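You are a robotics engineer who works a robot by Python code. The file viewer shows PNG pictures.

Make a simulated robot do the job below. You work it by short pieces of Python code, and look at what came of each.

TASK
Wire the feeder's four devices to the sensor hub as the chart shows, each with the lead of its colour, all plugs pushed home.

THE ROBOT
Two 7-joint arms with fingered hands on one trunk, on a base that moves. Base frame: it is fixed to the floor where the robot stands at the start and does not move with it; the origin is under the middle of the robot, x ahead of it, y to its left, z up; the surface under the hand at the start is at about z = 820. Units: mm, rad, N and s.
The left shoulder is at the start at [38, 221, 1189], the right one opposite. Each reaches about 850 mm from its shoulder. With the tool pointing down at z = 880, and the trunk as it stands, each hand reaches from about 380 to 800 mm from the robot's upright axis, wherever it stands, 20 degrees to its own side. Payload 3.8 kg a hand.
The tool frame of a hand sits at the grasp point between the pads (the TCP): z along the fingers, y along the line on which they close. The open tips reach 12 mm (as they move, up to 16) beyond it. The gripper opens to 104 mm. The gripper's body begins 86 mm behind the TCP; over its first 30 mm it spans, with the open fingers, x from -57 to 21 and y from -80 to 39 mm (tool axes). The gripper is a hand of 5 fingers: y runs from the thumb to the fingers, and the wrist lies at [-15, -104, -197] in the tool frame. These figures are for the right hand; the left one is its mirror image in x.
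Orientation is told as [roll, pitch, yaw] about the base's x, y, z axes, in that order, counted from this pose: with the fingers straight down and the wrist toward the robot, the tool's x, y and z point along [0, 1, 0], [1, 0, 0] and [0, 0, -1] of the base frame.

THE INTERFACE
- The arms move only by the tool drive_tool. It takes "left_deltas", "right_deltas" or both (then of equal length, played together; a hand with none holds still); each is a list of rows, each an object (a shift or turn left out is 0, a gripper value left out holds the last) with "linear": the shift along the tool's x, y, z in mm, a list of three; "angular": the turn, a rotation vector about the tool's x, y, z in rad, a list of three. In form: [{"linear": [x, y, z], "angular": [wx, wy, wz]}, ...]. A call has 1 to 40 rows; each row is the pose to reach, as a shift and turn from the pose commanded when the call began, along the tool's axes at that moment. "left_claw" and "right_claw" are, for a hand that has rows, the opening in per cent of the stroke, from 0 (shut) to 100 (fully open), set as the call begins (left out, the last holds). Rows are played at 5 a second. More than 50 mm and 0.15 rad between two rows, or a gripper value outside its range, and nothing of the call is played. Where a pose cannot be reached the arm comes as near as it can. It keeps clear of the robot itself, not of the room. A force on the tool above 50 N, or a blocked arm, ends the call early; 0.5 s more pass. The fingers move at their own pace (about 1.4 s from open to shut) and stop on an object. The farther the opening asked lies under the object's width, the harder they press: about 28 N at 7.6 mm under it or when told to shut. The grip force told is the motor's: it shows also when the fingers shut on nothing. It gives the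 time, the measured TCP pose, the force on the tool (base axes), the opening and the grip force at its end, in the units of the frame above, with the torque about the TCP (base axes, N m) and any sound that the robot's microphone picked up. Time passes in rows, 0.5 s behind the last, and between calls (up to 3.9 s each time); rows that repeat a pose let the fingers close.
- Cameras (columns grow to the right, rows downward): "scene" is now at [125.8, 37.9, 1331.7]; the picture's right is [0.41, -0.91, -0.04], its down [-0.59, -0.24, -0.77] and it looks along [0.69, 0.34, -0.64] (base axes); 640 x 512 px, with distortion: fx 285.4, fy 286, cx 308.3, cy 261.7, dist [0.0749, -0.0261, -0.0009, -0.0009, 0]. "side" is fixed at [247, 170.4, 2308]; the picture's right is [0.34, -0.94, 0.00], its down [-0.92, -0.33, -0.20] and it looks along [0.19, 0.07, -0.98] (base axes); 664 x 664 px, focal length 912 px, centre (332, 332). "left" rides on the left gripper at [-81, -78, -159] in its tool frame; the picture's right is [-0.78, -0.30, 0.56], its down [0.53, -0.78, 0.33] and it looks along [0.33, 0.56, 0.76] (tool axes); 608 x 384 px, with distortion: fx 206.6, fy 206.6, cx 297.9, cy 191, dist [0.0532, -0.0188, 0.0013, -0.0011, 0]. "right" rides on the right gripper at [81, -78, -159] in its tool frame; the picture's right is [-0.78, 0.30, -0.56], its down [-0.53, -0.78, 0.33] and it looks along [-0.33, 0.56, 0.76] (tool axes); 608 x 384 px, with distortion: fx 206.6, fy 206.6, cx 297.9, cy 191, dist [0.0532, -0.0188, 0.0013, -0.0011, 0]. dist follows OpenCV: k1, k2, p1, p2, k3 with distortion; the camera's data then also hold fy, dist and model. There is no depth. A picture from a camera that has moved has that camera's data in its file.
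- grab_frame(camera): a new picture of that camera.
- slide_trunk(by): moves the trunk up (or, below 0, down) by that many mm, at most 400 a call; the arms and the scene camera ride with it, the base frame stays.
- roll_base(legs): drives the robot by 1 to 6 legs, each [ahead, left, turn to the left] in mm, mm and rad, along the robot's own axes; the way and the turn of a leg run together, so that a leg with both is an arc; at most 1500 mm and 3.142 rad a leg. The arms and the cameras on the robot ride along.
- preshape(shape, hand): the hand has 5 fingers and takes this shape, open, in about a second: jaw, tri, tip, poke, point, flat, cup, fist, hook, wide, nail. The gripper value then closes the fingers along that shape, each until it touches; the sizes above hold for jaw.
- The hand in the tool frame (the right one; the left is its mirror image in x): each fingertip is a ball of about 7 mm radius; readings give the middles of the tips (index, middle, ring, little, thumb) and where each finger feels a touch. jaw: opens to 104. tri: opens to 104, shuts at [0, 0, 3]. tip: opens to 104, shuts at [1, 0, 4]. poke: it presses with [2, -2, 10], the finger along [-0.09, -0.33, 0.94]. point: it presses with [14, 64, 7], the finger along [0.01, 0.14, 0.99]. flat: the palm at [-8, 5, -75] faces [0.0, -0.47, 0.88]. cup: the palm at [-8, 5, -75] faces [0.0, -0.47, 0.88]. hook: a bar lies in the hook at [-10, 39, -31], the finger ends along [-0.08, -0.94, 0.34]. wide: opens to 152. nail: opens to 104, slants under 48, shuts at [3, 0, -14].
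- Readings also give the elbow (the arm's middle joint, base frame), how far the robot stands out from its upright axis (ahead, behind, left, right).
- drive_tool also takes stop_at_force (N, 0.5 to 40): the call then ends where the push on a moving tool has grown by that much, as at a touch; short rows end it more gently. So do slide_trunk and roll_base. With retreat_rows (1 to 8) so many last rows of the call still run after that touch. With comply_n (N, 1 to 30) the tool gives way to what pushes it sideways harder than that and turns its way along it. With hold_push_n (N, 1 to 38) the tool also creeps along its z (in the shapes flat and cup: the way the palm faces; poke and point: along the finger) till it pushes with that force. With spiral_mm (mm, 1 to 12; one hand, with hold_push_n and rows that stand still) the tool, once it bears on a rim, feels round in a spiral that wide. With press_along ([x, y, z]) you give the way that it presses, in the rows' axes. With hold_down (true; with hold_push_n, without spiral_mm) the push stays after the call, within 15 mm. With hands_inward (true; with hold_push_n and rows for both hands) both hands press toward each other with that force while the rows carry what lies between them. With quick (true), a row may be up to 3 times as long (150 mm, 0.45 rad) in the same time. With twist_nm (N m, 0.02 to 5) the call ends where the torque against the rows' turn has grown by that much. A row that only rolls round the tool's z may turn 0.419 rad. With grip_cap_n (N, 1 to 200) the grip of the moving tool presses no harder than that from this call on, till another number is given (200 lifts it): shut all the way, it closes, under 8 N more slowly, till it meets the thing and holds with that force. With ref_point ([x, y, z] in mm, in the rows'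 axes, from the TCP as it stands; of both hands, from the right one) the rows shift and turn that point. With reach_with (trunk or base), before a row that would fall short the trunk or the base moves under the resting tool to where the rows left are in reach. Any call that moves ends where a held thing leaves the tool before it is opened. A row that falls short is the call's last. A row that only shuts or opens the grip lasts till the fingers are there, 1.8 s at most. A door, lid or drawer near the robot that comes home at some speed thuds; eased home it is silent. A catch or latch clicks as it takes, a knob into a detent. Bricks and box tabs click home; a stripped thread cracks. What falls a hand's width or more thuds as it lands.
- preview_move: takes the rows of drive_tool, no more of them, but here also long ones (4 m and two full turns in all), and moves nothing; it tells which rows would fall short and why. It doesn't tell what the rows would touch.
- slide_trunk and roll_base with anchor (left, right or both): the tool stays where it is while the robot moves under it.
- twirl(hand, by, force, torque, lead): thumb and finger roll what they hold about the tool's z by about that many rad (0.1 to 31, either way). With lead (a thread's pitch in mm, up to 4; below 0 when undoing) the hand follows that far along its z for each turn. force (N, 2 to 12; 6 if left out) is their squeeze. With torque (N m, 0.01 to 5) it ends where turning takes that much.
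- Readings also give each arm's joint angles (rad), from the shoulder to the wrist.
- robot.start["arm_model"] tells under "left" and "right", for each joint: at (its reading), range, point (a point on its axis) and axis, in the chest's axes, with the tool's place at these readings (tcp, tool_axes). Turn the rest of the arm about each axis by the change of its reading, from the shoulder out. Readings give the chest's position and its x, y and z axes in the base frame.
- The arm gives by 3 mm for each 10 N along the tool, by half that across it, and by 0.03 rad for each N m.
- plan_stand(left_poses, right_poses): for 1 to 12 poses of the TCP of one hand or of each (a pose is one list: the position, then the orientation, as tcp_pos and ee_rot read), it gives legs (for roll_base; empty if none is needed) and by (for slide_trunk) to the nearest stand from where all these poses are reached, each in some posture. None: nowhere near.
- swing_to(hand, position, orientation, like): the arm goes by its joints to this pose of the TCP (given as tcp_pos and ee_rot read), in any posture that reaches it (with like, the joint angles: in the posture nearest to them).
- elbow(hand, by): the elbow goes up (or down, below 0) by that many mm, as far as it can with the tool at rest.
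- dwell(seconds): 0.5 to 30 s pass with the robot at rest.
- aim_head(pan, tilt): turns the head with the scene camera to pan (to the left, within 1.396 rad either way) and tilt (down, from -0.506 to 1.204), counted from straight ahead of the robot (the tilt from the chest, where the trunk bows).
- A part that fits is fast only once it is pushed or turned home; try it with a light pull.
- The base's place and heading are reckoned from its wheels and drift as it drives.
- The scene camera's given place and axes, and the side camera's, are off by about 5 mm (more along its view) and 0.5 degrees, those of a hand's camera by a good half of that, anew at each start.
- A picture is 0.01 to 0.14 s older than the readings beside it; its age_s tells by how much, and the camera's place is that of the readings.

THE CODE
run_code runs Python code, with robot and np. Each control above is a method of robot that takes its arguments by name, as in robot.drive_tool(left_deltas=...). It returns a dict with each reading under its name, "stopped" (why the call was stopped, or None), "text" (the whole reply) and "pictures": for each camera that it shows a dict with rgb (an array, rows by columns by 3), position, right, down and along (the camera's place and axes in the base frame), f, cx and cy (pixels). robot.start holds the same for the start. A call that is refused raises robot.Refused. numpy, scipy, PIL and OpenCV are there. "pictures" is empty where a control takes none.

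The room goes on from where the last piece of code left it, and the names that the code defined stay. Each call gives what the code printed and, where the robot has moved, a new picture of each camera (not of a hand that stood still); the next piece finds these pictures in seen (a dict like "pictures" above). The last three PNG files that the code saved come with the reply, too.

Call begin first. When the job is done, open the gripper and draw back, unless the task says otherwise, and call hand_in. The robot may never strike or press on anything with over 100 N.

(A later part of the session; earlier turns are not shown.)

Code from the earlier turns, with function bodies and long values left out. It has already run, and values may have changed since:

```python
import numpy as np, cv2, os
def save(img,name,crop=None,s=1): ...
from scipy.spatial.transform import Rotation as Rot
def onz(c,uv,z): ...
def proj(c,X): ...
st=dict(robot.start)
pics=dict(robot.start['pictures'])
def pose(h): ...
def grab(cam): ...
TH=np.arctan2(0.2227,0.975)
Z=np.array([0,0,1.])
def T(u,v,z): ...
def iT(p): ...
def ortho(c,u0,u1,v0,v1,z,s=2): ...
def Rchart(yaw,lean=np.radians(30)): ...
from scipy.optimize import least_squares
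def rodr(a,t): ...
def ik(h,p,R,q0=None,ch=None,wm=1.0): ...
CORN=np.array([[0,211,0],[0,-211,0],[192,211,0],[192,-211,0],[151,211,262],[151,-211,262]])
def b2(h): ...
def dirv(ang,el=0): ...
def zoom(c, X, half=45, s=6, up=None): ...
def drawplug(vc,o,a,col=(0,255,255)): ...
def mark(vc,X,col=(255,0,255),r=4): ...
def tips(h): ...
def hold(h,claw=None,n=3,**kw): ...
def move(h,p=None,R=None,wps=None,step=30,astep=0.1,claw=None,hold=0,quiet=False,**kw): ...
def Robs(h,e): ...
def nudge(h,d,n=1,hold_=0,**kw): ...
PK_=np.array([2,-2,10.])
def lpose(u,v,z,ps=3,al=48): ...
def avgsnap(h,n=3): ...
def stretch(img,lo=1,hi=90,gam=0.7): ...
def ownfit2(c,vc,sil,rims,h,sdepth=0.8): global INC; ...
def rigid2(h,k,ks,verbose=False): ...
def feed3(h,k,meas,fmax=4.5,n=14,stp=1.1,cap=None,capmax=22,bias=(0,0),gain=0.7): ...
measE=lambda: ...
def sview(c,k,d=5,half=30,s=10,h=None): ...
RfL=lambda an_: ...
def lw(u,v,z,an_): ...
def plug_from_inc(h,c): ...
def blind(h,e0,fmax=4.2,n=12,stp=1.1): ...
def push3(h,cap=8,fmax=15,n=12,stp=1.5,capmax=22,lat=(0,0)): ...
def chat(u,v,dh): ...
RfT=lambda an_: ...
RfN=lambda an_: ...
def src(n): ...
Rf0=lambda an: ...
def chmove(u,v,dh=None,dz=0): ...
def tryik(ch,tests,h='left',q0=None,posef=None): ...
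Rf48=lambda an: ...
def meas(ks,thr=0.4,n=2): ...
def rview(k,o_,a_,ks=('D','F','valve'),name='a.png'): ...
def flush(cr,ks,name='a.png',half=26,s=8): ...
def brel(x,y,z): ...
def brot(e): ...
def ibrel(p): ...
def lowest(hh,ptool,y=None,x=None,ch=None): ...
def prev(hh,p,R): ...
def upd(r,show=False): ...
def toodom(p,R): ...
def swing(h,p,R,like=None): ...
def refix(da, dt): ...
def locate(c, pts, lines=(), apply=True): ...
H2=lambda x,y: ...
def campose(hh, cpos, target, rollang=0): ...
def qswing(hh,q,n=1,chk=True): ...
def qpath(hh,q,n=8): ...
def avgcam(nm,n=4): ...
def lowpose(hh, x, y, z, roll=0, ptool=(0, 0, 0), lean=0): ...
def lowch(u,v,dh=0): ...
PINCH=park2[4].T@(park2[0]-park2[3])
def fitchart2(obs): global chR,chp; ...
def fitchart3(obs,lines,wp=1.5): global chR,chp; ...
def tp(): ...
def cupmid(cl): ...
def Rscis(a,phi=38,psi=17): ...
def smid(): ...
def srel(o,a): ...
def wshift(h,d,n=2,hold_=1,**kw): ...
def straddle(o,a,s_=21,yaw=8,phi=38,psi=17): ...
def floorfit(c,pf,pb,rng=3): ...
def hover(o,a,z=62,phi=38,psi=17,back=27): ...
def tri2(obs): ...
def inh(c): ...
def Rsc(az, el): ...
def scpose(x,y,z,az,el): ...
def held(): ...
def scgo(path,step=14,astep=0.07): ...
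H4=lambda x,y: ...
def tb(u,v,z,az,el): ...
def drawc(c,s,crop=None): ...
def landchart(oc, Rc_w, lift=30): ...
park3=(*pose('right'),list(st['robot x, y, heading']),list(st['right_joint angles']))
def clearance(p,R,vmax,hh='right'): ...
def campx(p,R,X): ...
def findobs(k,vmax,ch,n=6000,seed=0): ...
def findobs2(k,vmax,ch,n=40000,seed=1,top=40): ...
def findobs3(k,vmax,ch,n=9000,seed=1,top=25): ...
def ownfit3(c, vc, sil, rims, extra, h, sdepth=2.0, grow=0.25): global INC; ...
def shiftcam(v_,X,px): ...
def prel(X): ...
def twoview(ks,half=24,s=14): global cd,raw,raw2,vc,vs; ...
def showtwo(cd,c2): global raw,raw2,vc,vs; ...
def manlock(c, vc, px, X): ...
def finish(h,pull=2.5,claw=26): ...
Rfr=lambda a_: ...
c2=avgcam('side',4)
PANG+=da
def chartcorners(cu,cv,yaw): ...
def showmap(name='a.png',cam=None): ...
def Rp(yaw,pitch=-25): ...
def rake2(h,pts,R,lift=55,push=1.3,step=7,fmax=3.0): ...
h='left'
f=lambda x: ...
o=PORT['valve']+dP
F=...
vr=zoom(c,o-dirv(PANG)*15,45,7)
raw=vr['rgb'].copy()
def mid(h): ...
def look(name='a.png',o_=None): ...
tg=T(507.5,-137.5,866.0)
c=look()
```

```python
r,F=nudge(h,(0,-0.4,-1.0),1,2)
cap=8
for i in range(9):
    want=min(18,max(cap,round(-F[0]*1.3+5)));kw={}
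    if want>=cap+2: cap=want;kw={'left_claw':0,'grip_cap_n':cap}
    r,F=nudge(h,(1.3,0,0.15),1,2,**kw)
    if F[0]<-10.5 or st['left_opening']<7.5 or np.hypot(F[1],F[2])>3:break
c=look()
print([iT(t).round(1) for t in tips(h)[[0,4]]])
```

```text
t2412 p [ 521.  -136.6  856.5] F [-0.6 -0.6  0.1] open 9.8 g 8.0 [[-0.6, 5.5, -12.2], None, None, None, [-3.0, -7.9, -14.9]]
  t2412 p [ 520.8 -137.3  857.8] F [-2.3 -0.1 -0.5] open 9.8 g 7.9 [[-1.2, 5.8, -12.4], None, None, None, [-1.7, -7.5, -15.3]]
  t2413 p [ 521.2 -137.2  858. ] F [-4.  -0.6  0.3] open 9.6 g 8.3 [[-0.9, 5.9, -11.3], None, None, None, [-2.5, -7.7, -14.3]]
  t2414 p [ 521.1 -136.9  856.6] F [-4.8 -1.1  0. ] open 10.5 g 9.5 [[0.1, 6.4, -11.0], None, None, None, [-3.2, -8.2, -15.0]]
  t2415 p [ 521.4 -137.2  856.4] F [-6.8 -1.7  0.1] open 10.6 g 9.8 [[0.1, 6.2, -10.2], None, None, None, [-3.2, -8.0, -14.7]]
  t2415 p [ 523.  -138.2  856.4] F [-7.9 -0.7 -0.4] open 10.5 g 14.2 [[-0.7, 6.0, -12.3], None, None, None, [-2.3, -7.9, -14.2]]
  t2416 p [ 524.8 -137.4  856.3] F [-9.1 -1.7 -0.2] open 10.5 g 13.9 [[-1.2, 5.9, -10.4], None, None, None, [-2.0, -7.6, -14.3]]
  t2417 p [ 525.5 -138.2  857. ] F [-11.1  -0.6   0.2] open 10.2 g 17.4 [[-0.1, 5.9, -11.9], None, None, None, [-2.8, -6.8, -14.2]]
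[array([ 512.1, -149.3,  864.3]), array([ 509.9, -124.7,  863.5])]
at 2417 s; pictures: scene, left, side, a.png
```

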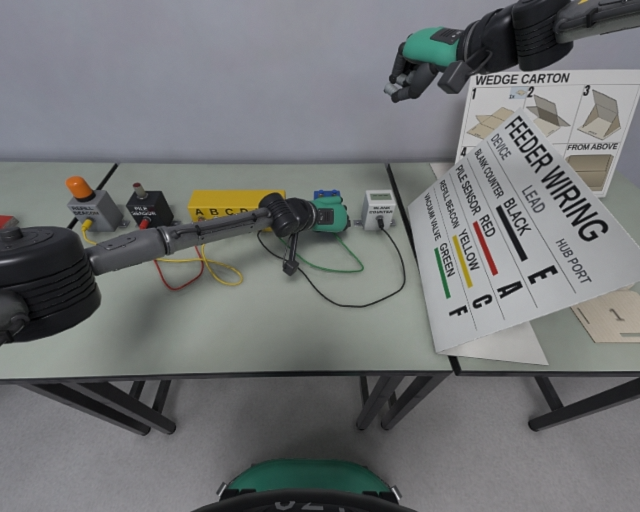

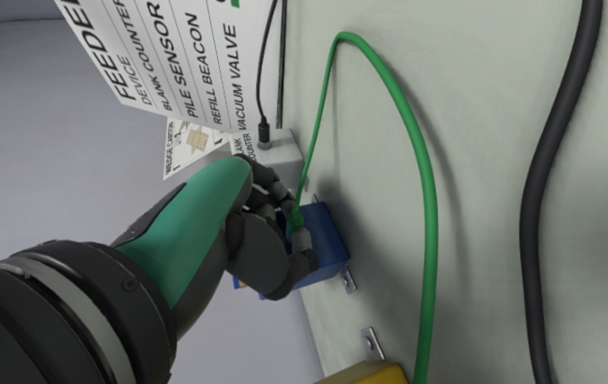

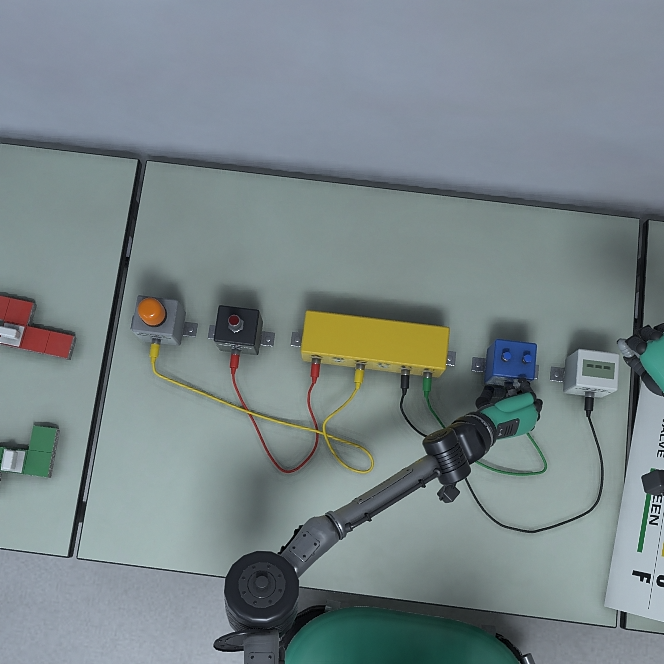

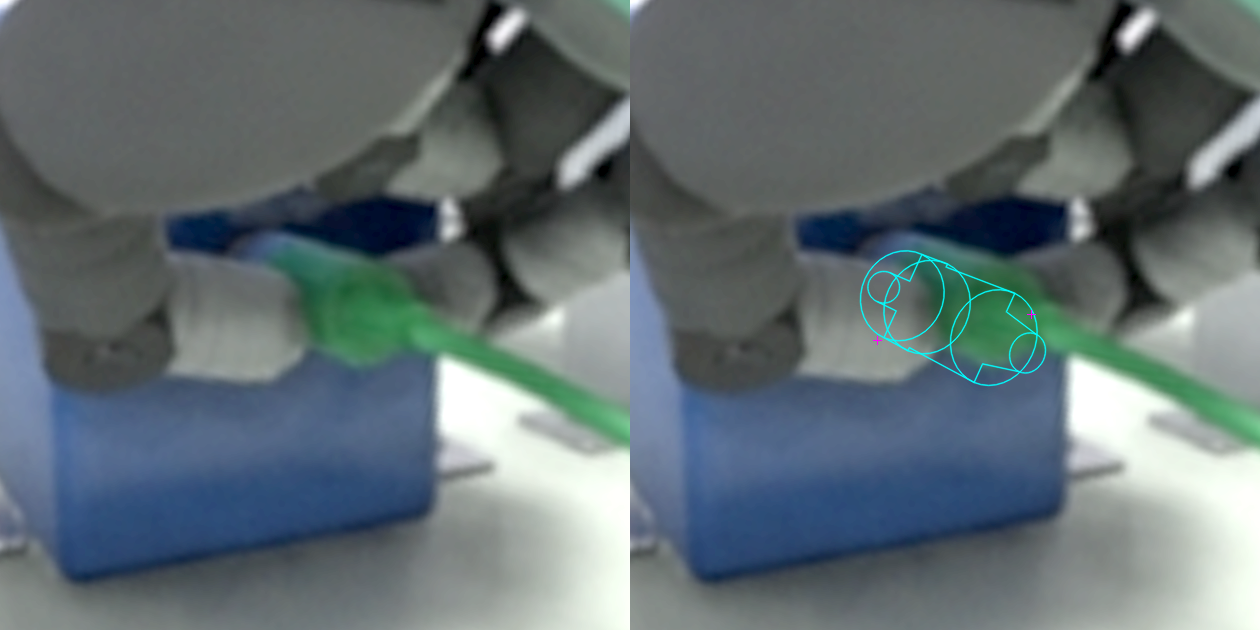

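```python
r,F=nudge(h,(0,0,-1.5),1,2)
r,F=nudge(h,(0,0,-0.5),1,2)
for i in range(10):
    r,F=nudge(h,(-1.8 if F[0]<-2 else -1.0,0,0),1,2)
    if F[0]>2.8 or st['left_opening']<7.5 or np.hypot(F[1],F[2])>2.5:break
print('pull',F)
c=look()
```

```text
t2417 p [ 525.8 -138.1  856.7] F [-10.   -1.2  -0.3] open 10.2 g 17.0 [[0.3, 5.8, -10.8], None, None, None, [-2.4, -7.8, -13.4]]
  t2418 p [ 525.8 -138.1  856.7] F [-10.   -1.5  -0.3] open 10.2 g 17.2 [[0.0, 6.2, -10.7], None, None, None, [-2.6, -8.1, -13.9]]
  t2419 p [ 525.5 -136.6  855.6] F [-6.7 -0.8  0.5] open 9.8 g 16.3 [[1.0, 6.2, -11.1], None, None, None, [-2.7, -7.1, -14.1]]
  t2420 p [ 524.4 -136.2  856.4] F [-4.  -1.   0.4] open 9.7 g 17.0 [[-0.3, 6.3, -10.6], None, None, None, [-1.7, -6.8, -13.9]]
  t2421 p [ 524.7 -137.3  855.4] F [-2.3 -0.6 -0.1] open 9.7 g 17.2 [[-0.3, 5.1, -11.2], None, None, None, [-0.7, -6.9, -15.7]]
  t2422 p [ 523.  -137.   855.7] F [ 0.3 -0.1  0.5] open 9.0 g 7.8 [[-2.4, 5.1, -12.9], None, None, None, [-2.4, -7.5, -15.1]]
  t2423 p [ 522.1 -137.   854.8] F [ 3.  -0.1  0.1] open 8.4 g 17.2 [[0.2, 5.0, -10.0], None, None, None, [-0.3, -8.5, -14.9]]
pull [ 2.97 -0.06  0.07]
at 2423 s; pictures: scene, left, side, a.png
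```

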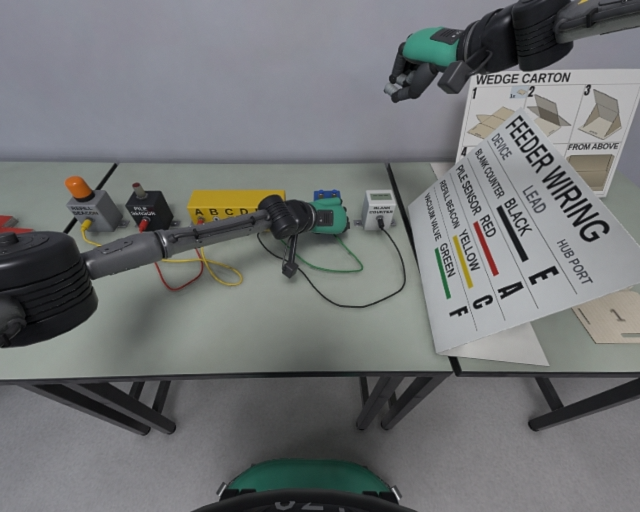

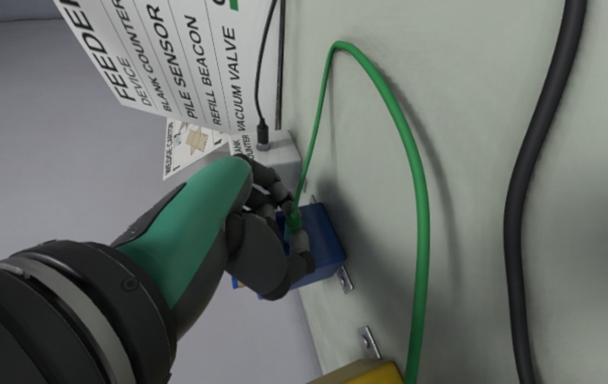

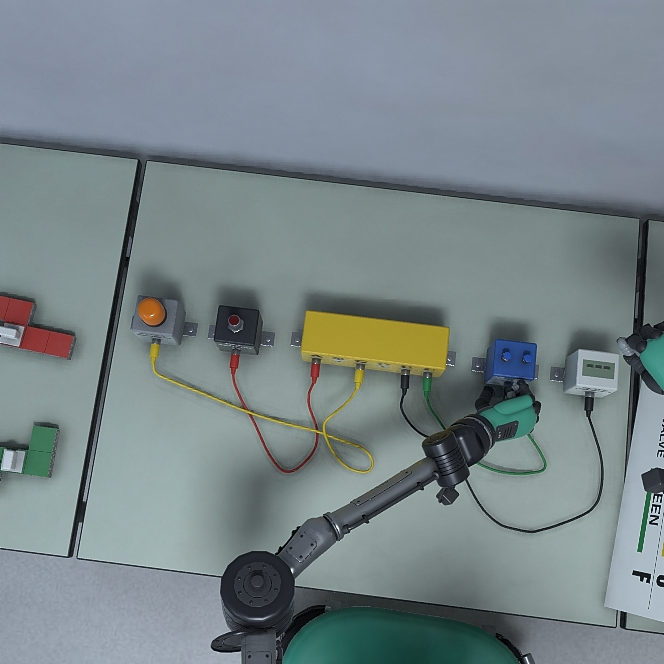

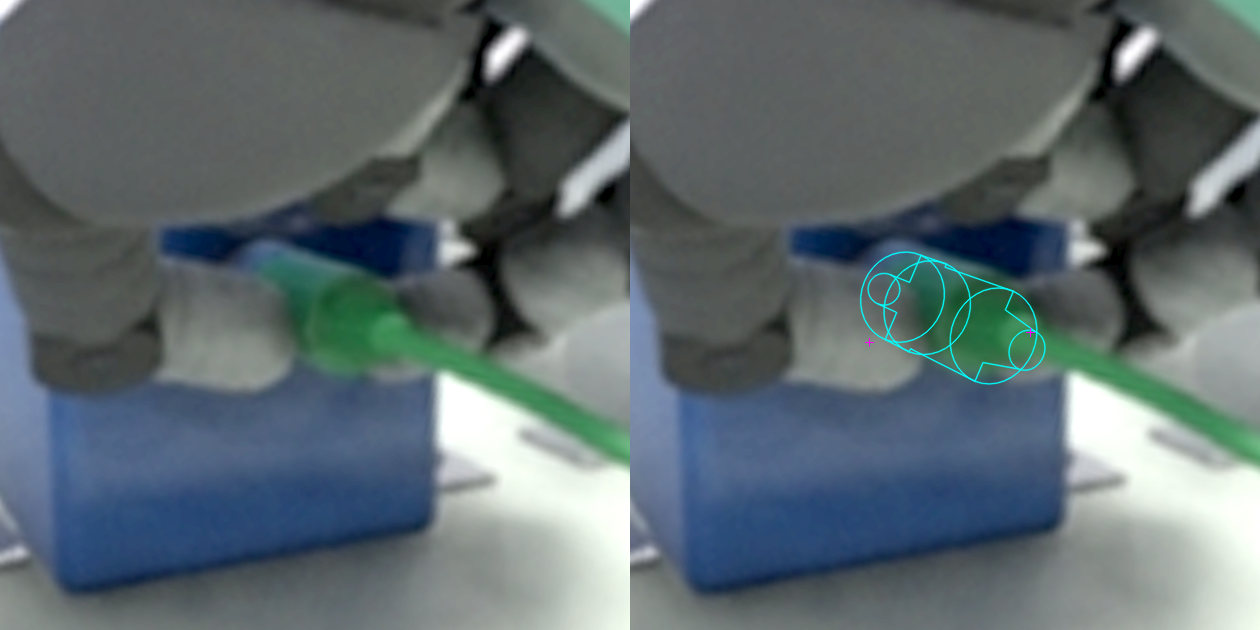

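```python
for i in range(5):
    r,F=nudge(h,(1.6,0,0),1,1)
    if F[0]<-5 or st['left_opening']<7.3:break
r,F=nudge(h,(-1.5,0,0),1,1)
hold(h,26,5);b2(h)
p,R=pose(h)
move(h,wps=[(p-dirv(PANG)*6+Z*22,R),(p-dirv(PANG)*40+Z*65,R)],step=10,stop_at_force=3)
c=look('b.png')
move(h,*lpose(400,-60,960,3,35),step=25)
def cmpplugs(cam,name='a.png'):
    rows=[]
    for cc in (c2,cam):
        rows.append(np.hstack([stretch(ortho(cc,475,555,v-13,v+13,865,6),0.5,99.5,0.8) for v in (435,305,170,97,25,-10,-140,-272)]))
    save(np.vstack(rows),name)
c3=avgcam('side',6);cmpplugs(c3)
```

```text
t2424 p [ 523.1 -137.4  854.4] F [-2.1 -0.4 -0.8] open 7.6 g 13.3 [[-0.7, 3.9, -13.9], None, None, None, [-1.9, -7.0, -16.0]]
  t2425 p [ 523.3 -137.7  851.3] F [-5.   0.6 -2.9] open 1.0 g 16.7 [[-1.7, 1.0, -16.8], [3.7, -0.1, -34.0], None, None, [-2.2, -3.6, -18.2]]
  t2426 p [ 524.4 -137.9  851.3] F [-2.9  1.3 -1.8] open 0.0 g 17.0 [[-2.8, -0.4, -14.8], [4.4, 0.2, -34.7], None, None, [-2.9, -3.4, -16.0]]
L t2427 p [ 523.6 -137.4  855.6] F [-0.3  2.   0. ] open 28.8 g 0.0 elb [ 163.  196. 1096.] q [ 1.21  0.33 -1.55  1.17  0.89 -0.31 -0.68]
L t2431 p [ 482.7 -137.6  920.1] F [-0.3 -0.1 -0.5] open 28.8 g 0.1 elb [ 159.  234. 1110.] q [ 1.23  0.47 -1.46  1.51  0.72 -0.52 -0.5 ]
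L t2433 p [410.  -58.  949.8] F [ 0.9  0.6 -0.1] open 28.8 g 0.1 elb [ 121.  314. 1140.] q [ 1.29  0.79 -1.44  1.86  1.05 -0.7  -0.53]
at 2433 s; pictures: scene, left, side, b.png, a.png
```

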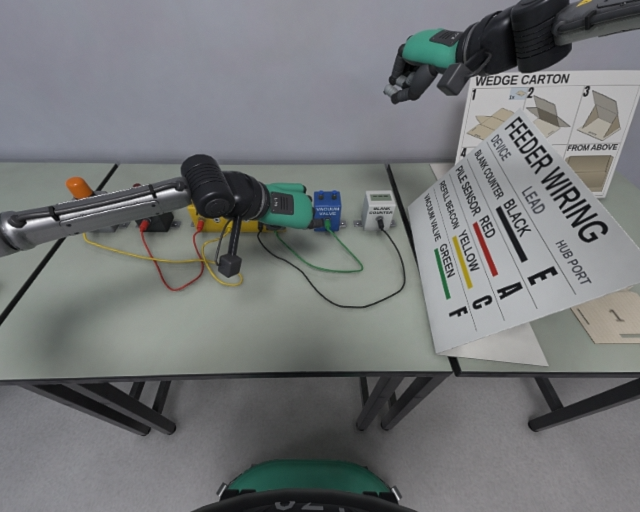

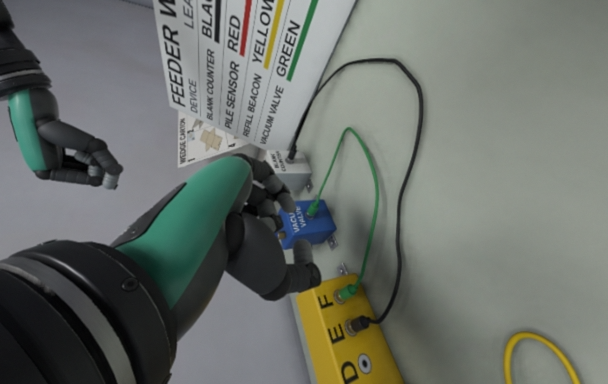

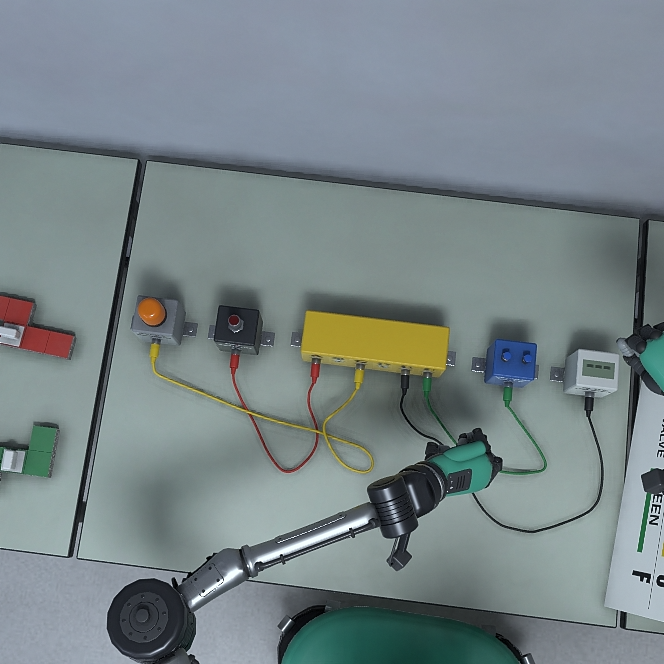

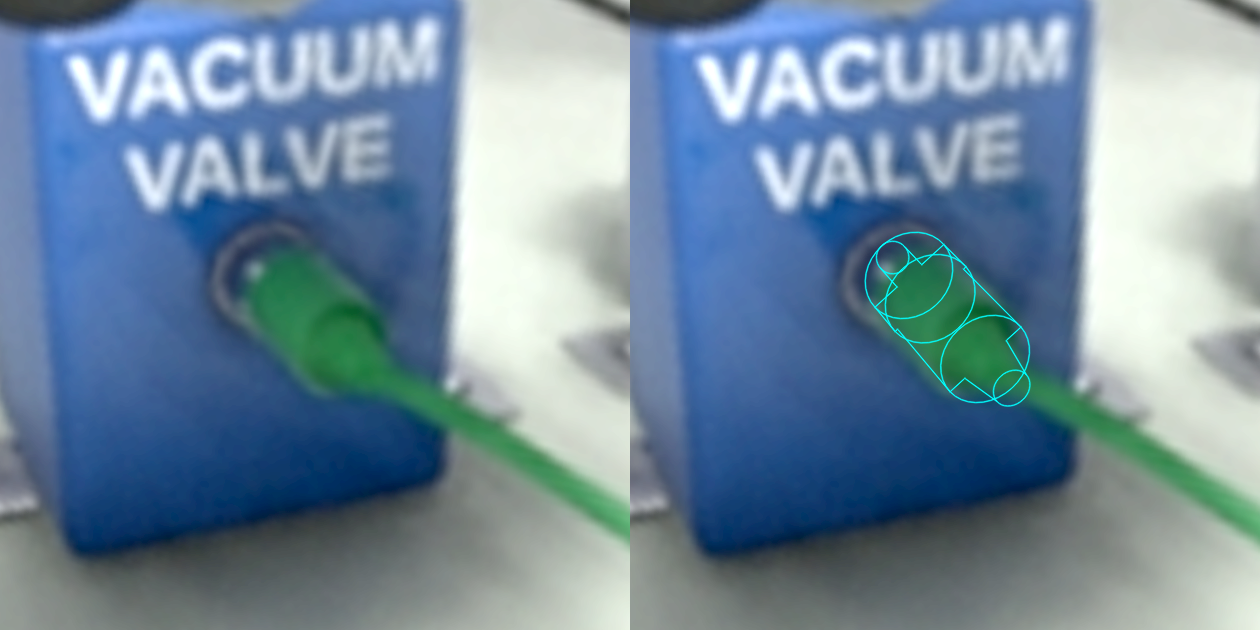

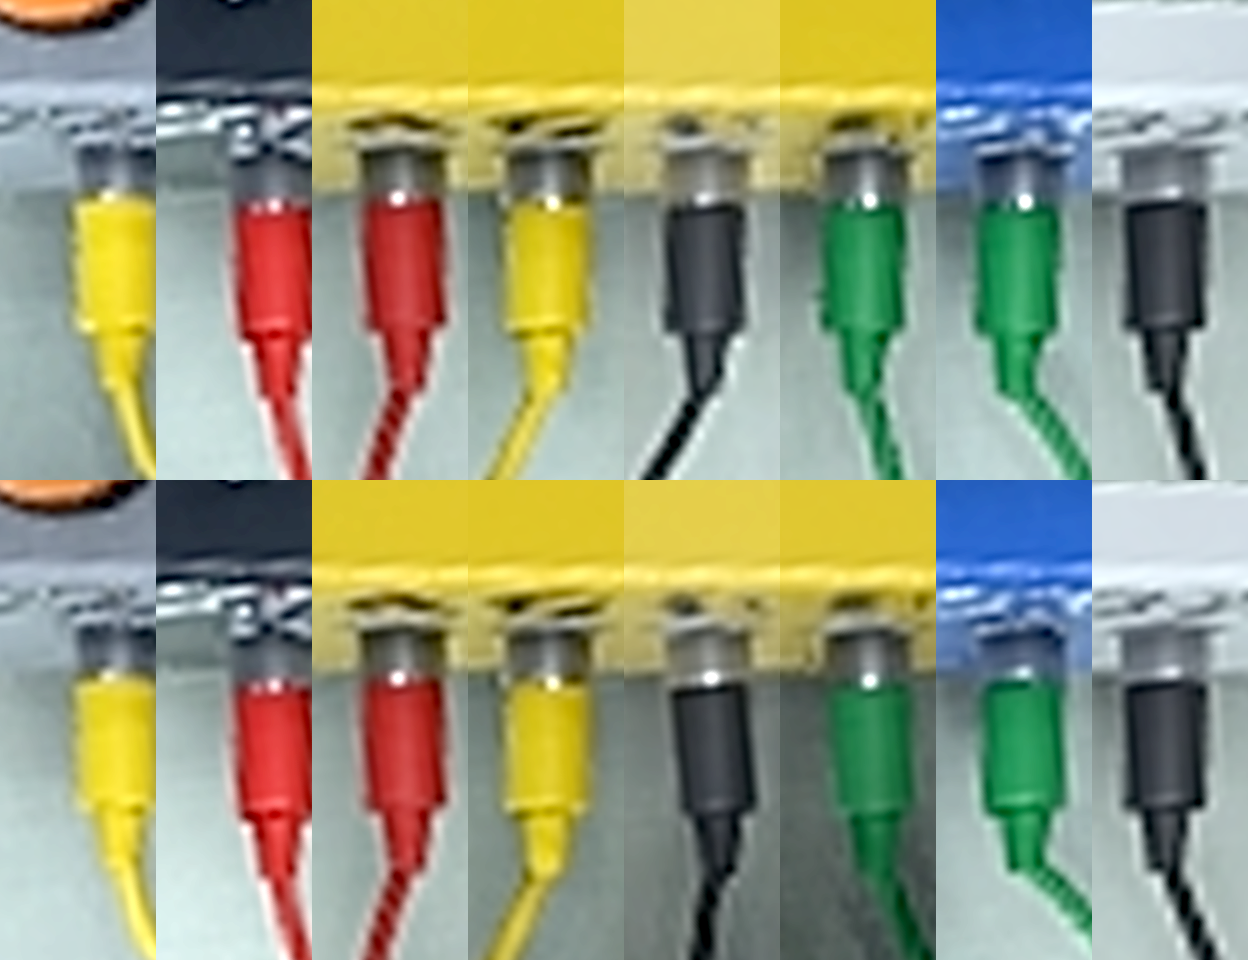

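```python
upd(robot.preshape(shape='poke',hand='left'))
move(h,wps=[lpose(380,0,950,20,0)],step=25)
Rr=Rp(-20,-10)
off=Rr@(PK_*[-1,1,1])
move(h,T(325,195,900)-off,Rr,step=25)
showmap()
```

```text
L t2436 p [383.   -1.8 935.6] F [-0.6  0.3 -0.5] open 0.0 g 0.1 elb [ 118.  323. 1150.] q [ 1.31  0.83 -1.36  1.66  1.64 -0.95 -0.49]
L t2438 p [326.2 197.  912.2] F [ 0.2 -1.2  0.6] open 0.0 g 0.1 elb [ -62.  421. 1201.] q [ 1.02  1.56 -1.36  2.16  0.84 -0.48  0.65]
at 2438 s; pictures: scene, left, side, a.png
```

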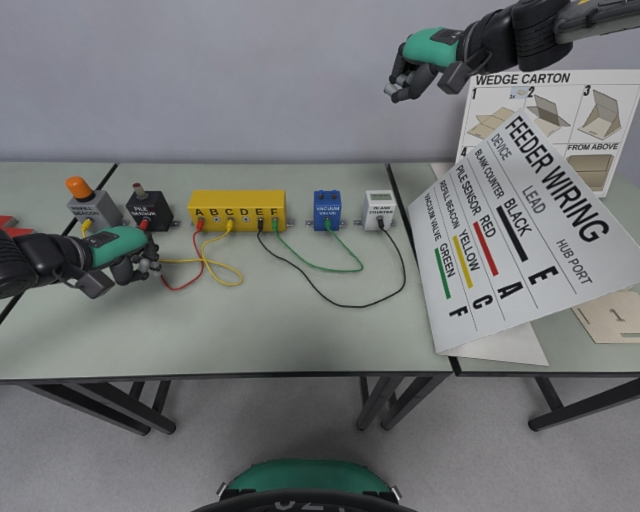

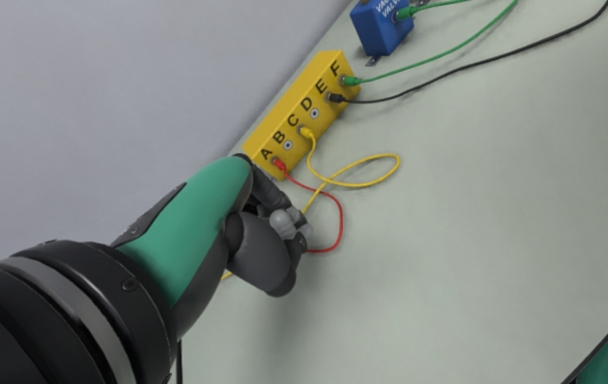

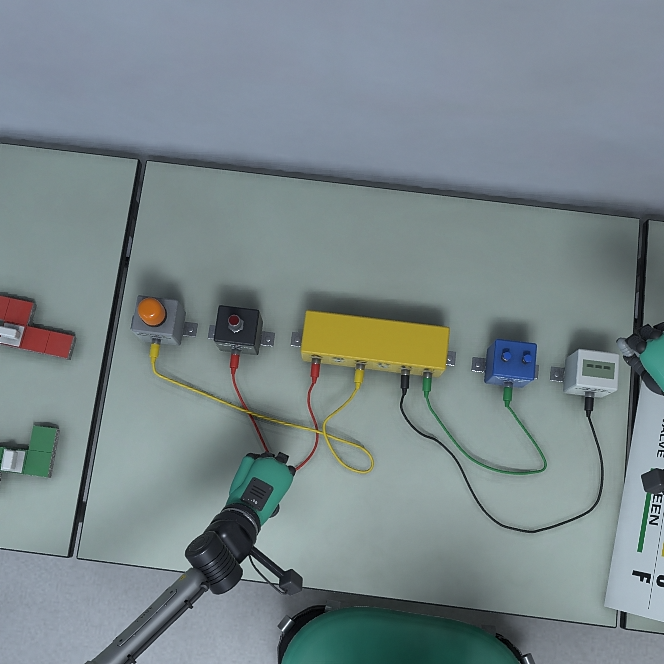

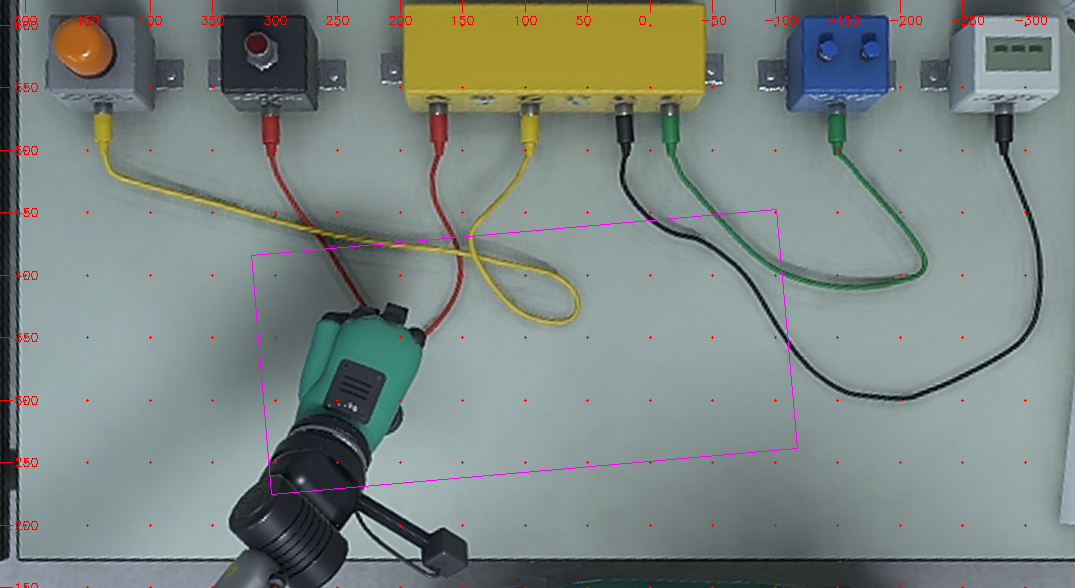

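```python
rake2(h,[(330,190),(375,198),(420,207)],Rr,fmax=2.5)
move(h,T(300,120,900)-off,Rr,step=25,quiet=True)
showmap()
```

```text
STOPPED: stopped in row 9 (left hand): the force on the tool changed by as much as was asked; the commanded pose now lies on the row's line, as far along as the tool got
   [351.3 194.2 819.5] [-1.1  0.1  1.1]
   [376.2 197.9 819.8] [-0.4  0.8  0.8]
   [396.9 202.4 819.7] [-0.7 -0.2  1.9]
   [419.2 207.2 820.3] [-0.6 -0.3  2. ]
at 2452 s; pictures: scene, left, side, a.png
```

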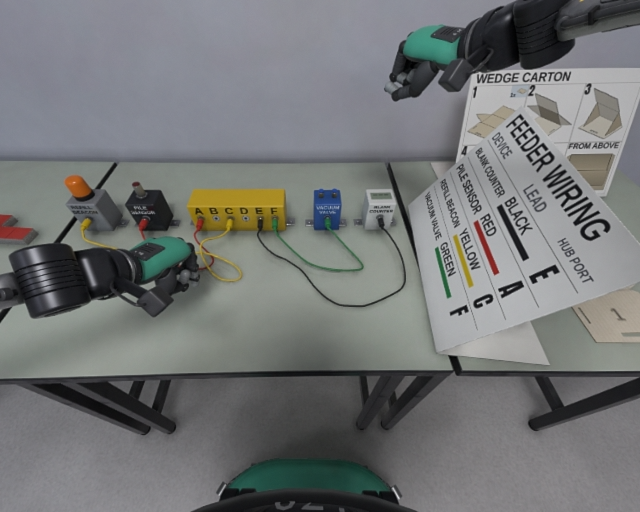

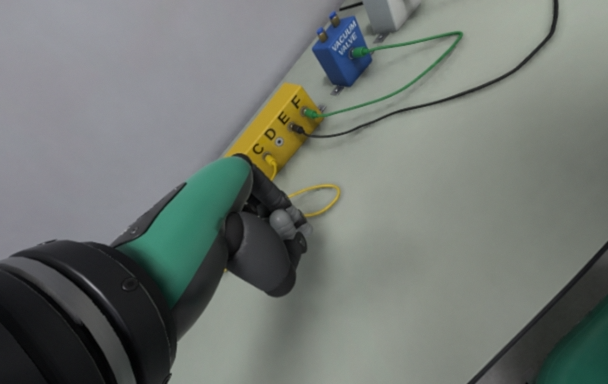

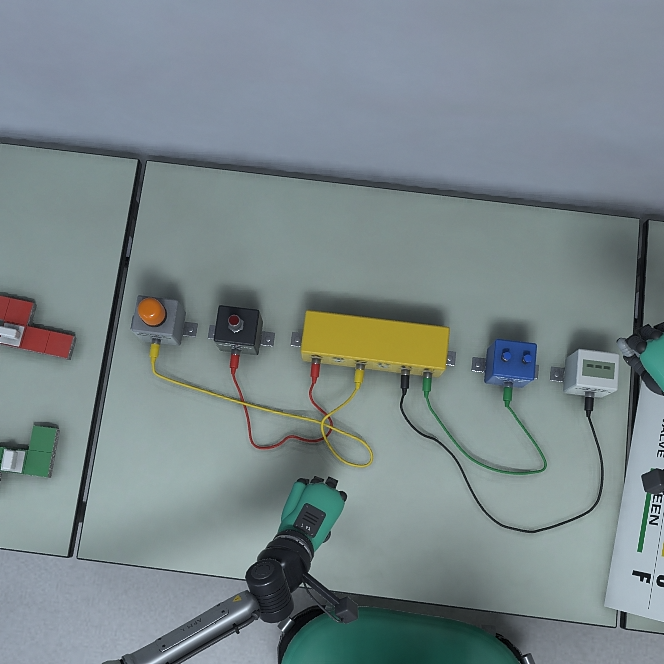

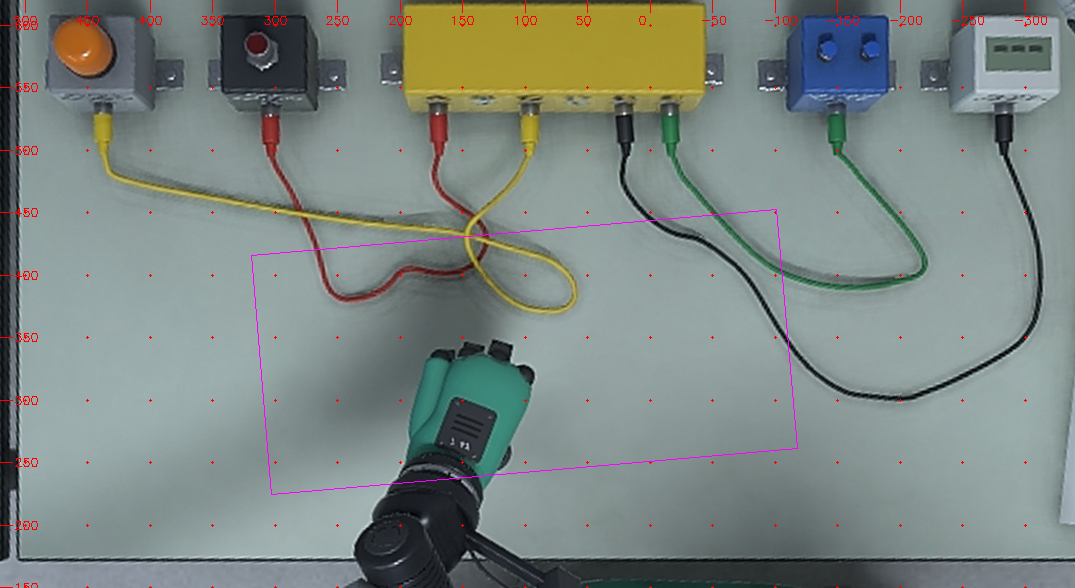

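```python
move(h,wps=[(T(300,200,980),Rr),(T(240,430,1020),Rp(10,-20))],step=25)
upd(robot.aim_head(pan=-0.6,tilt=0.7))
cs=avgcam('scene',3)
save(cv2.resize(cs['rgb'],None,fx=2,fy=2,interpolation=cv2.INTER_CUBIC),'a.png')
print(park3[0],iT(park3[0]),park3[2:],st['robot x, y, heading'],st['chest position'])
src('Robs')
```

```text
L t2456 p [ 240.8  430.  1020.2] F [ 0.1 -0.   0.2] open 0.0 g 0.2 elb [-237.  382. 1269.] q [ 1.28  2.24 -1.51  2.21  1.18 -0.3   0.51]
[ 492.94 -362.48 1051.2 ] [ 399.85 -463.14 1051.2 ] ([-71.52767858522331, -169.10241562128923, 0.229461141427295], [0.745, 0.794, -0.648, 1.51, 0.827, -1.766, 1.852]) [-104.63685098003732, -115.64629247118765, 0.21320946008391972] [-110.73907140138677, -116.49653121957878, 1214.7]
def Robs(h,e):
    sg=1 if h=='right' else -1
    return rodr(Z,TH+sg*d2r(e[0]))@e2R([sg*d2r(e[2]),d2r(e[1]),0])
at 2457 s; pictures: scene, left, side, a.png
```

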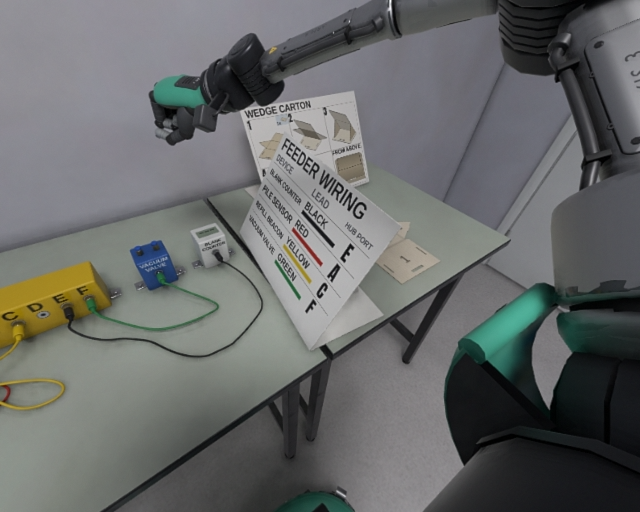

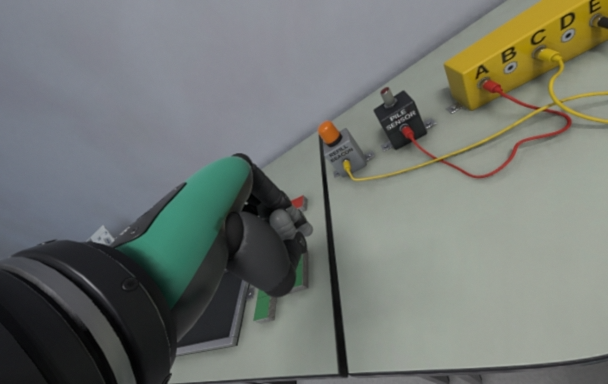

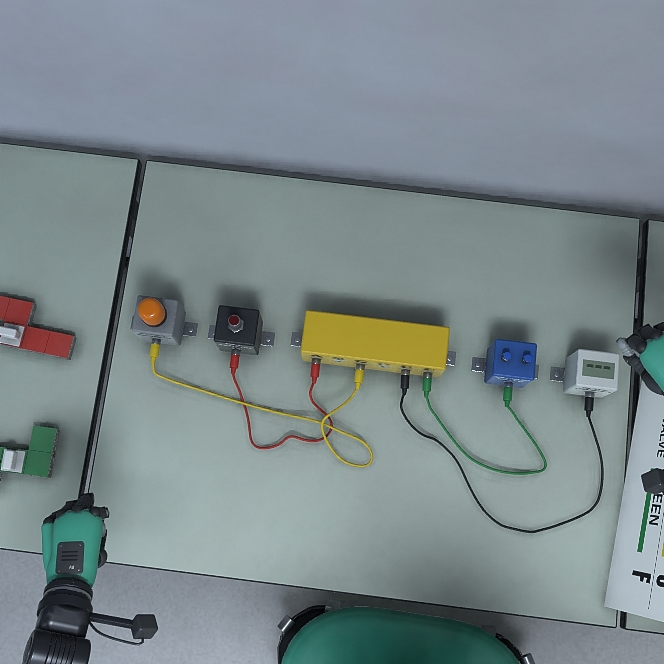

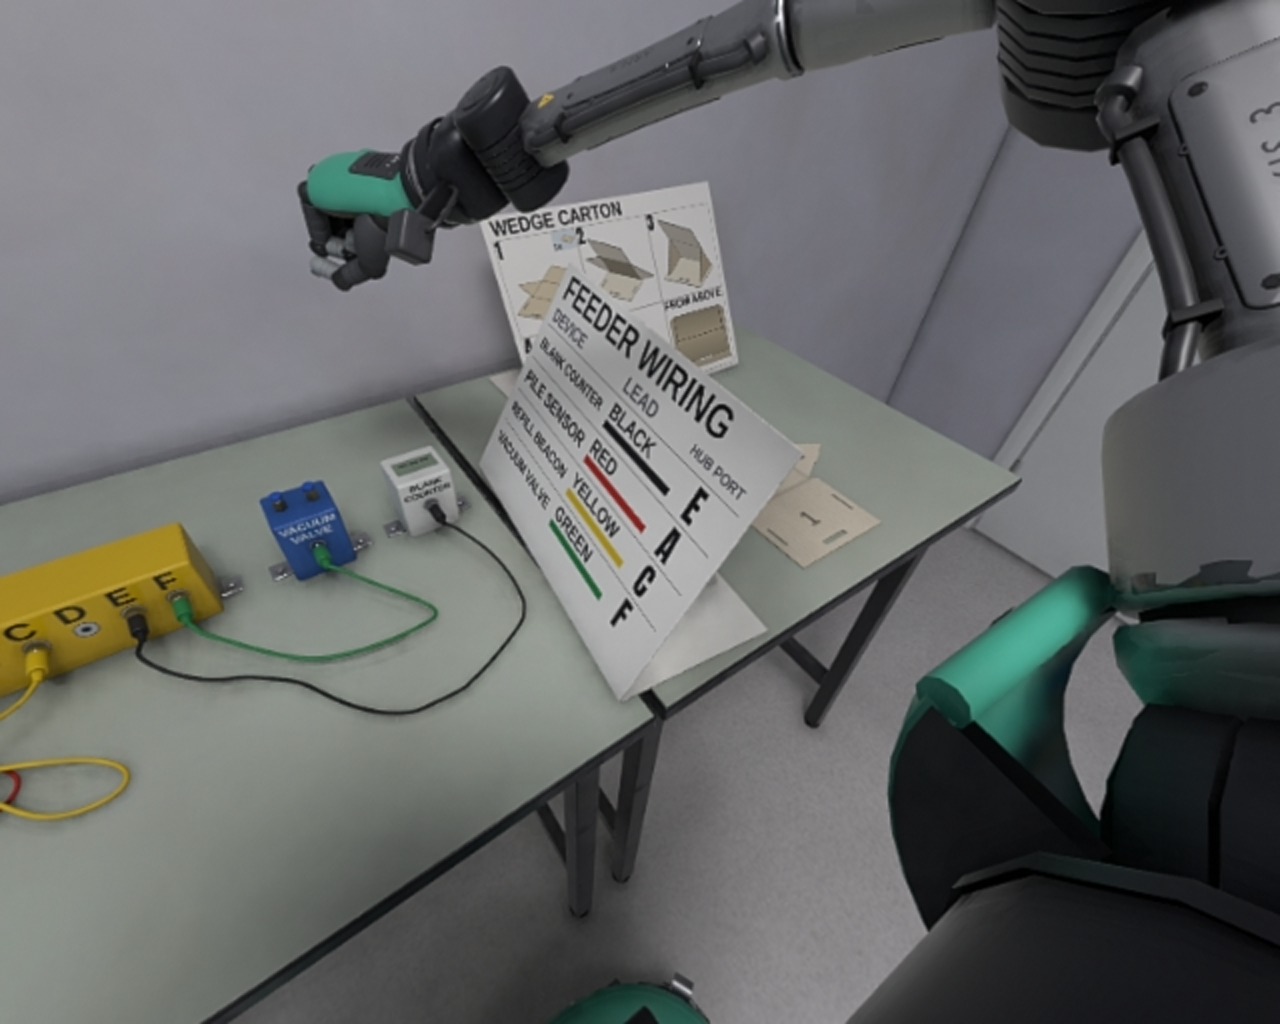

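```python
def fitstand(obs,x0):
    def ps(x): return T(x[0],x[1],820),rodr(Z,TH+x[2]/1000)
    f=lambda x:np.concatenate([proj(c_,ps(x)[0]+ps(x)[1]@CORN[i])-np.array(q) for c_,i,q in obs])
    s=least_squares(f,x0);o_,R_=ps(s.x);print('res',s.fun.round(1),'yaw %.1f'%np.degrees(s.x[2]/1000),'centre',iT(o_+R_@[96,0,0]).round(1));print(np.array([iT(o_+R_@c_) for c_ in CORN]).round());return o_,R_,s.x[2]/1000
px2=lambda a,b:((a+0.5)/2-0.5,(b+0.5)/2-0.5)
obs=[(cs,0,px2(480,467)),(cs,1,px2(620,700)),(cs,4,px2(570,266)),(cs,5,px2(802,454)),(cs,3,px2(766,631))]
oP,RP,yP=fitstand(obs,[400,-345,-1660])
print(iT(onz(pics['side'],(606,607),820)))
gP=oP+RP@PINCH;print(iT(gP))
RgP=Rchart(TH+yP)
print(np.degrees(Rot.from_matrix(park3[1].T@RgP).as_rotvec()).round(1))
for dz in (150,165):
  for b in [(-107,-149),(-107,-200),(-128,-89)]:
    ch=chmove(*b,0,dz-0)
    print(b,dz,[ (lambda r_:(r_[0].round(2),round(r_[1],1),round(r_[3],2)))(ik('right',gP+Z*z_,RgP,np.array(park3[3]),ch)) for z_ in (0,100)])
```

```text
res [-0.4 -0.4 -0.7  1.2  0.2 -1.   0.1 -0.9  0.8 -0.2] yaw -96.3 centre [ 402.3 -446.9  820. ]
[[ 623. -375.  820.]
 [ 203. -328.  820.]
 [ 602. -565.  820.]
 [ 182. -519.  820.]
 [ 606. -525. 1082.]
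 [ 187. -479. 1082.]]
[ 200.79 -331.42  820.  ]
[ 397.64 -482.   1045.37]
[ 2.2  3.  11.1]
(-107, -149) 150 [(array([ 1.01,  1.03, -0.99,  1.57,  1.15, -1.65,  2.13]), np.float64(0.0), np.float64(0.36)), (array([ 1.36,  1.09, -1.18,  1.62,  1.34, -1.78,  2.15]), np.float64(0.0), np.float64(0.23))]
(-107, -200) 150 [(array([ 0.89,  0.88, -0.82,  1.62,  1.02, -1.78,  2.2 ]), np.float64(0.0), np.float64(0.23)), (array([ 1.34,  1.  , -1.15,  1.67,  1.33, -1.82,  2.28]), np.float64(0.0), np.float64(0.19))]
(-128, -89) 150 [(array([ 0.97,  0.99, -0.86,  1.37,  1.09, -1.66,  1.92]), np.float64(0.0), np.float64(0.35)), (array([ 1.29,  1.07, -1.05,  1.42,  1.25, -1.79,  1.95]), np.float64(0.0), np.float64(0.22))]
(-107, -149) 165 [(array([ 0.86,  0.96, -0.8 ,  1.56,  1.04, -1.7 ,  2.09]), np.float64(0.0), np.float64(0.31)), (array([ 1.16,  1.05, -0.96,  1.62,  1.24, -1.82,  2.13]), np.float64(0.0), np.float64(0.18))]
(-107, -200) 165 [(array([ 0.97,  0.92, -0.97,  1.61,  1.09, -1.68,  2.23]), np.float64(0.0), np.float64(0.32)), (array([ 1.51,  1.03, -1.41,  1.67,  1.41, -1.69,  2.3 ]), np.float64(0.0), np.float64(0.31))]
(-128, -89) 165 [(array([ 0.98,  0.99, -0.9 ,  1.36,  1.1 , -1.61,  1.92]), np.float64(0.0), np.float64(0.39)), (array([ 1.18,  1.04, -0.94,  1.42,  1.19, -1.8 ,  1.94]), np.float64(0.0), np.float64(0.21))]
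at 2457 s; pictures: none, as the robot has not moved
```

```python
upd(robot.slide_trunk(by=155));print(st['chest position']);b2('right');b2('left')
upd(robot.preshape(shape='jaw',hand='right'))
pre=gP-RgP[:,2]*110
wpr=[(T(400,-260,1230),Robs('right',(10,-35,-20))),(T(370,-350,1220),Robs('right',(-40,-20,0))),(pre+Z*40,RgP)]
q=None
for p_,R_ in wpr:
    q,e1,e2,m=ik('right',p_,R_,q);print(iT(p_).round(),q.round(2),round(e1,1),round(e2,3),round(m,2))
r=move('right',wps=wpr[:2],step=25,claw=50)
```

```text
[-132.85757024820367, -121.21055378670326, 1373.2]
R t2460 p [ 561.3 -253.1 1277.1] F [ 0.   0.1 -0.7] open 96.0 g 0.1 elb [ 104. -441. 1508.] q [ 2.2   0.51 -2.56  1.31  0.28  0.18  1.72]
L t2460 p [ 240.2  430.1 1173. ] F [ 0.3 -0.1  0. ] open 0.0 g 0.0 elb [-225.  387. 1458.] q [ 0.97  2.17 -1.37  2.16  0.91 -0.22  0.87]
[ 400. -260. 1230.] [ 1.97  0.89 -2.14  2.22  0.24 -1.28  1.56] 0.0 0.0 0.29
[ 370. -350. 1220.] [ 1.72  0.97 -1.74  2.11  0.65 -1.73  1.78] 0.0 0.0 0.27
[ 392. -537. 1181.] [ 1.68  1.05 -1.64  1.18  1.49 -1.64  1.79] 0.0 0.0 0.37
R t2464 p [ 370.3 -351.3 1221. ] F [-0.5  0.2  0.9] open 51.6 g 0.1 elb [  62. -531. 1428.] q [ 1.92  0.94 -1.96  2.11  0.73 -1.66  1.86]
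at 2464 s; pictures: scene, right, left, side
```

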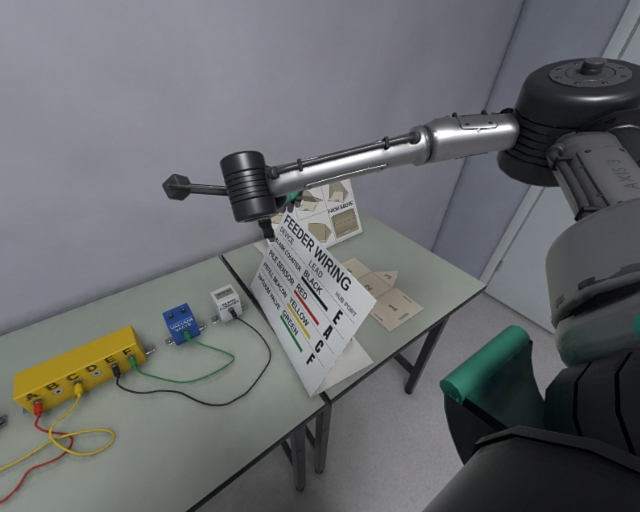

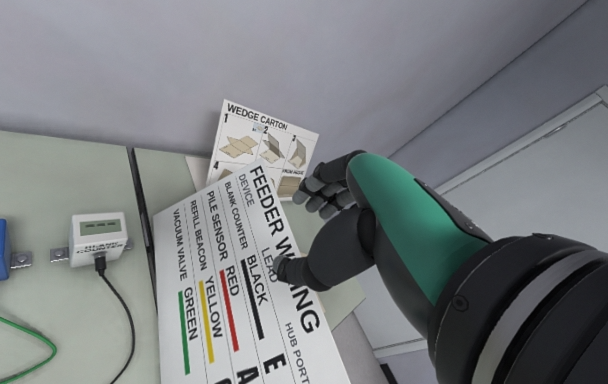

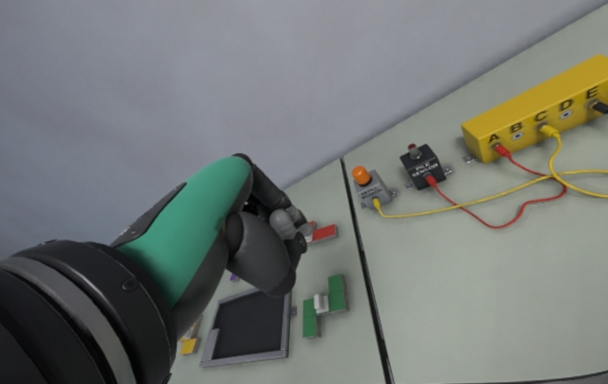

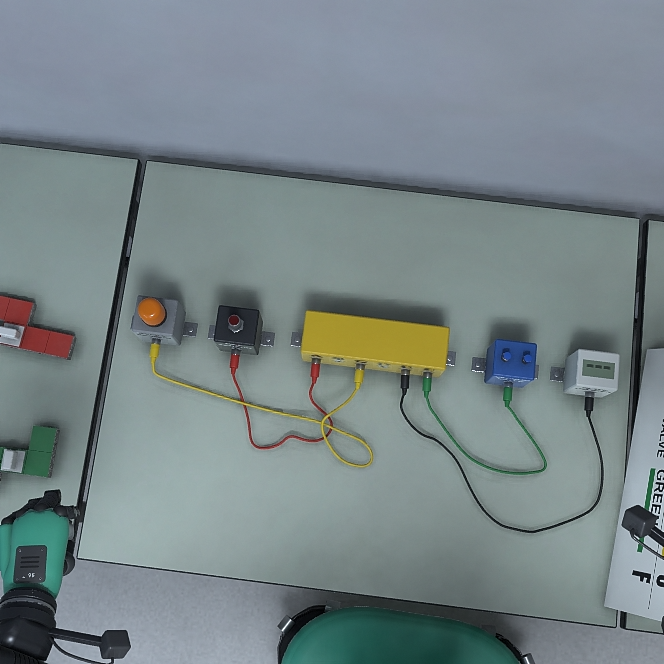

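```python
r=move('right',wps=[wpr[2],(gP-RgP[:,2]*75,RgP)],step=18,hold=2)
cr=avgsnap('right',2);cs=grab('scene')
Xc=np.array([oP+RP@c_ for c_ in CORN])
def drawch(c,s=2):
    im=cv2.resize(c['rgb'],None,fx=s,fy=s,interpolation=cv2.INTER_CUBIC)
    for a_,b_ in [(0,1),(0,4),(1,5),(4,5),(1,3),(0,2),(2,3)]:
        P_=Xc[a_]+np.linspace(0,1,21)[:,None]*(Xc[b_]-Xc[a_]);ok=(P_-c['position'])@c['along']>0.45*np.linalg.norm(P_-c['position'],axis=1)
        for q in np.atleast_2d(proj(c,P_[ok])) if ok.any() else []:
            cv2.circle(im,tuple(np.round((q+0.5)*s-0.5).astype(int)),2,(255,0,255),-1)
    return im
save(drawch(cr),'a.png');save(drawch(cs),'b.png')
```

```text
R t2469 p [ 394.2 -519.4 1111.1] F [-0.3 -0.4 -0.7] open 51.6 g 0.1 elb [  53. -550. 1379.] q [ 1.62  1.03 -1.78  1.21  1.54 -1.46  1.85]
at 2469 s; pictures: scene, right, side, a.png, b.png
```

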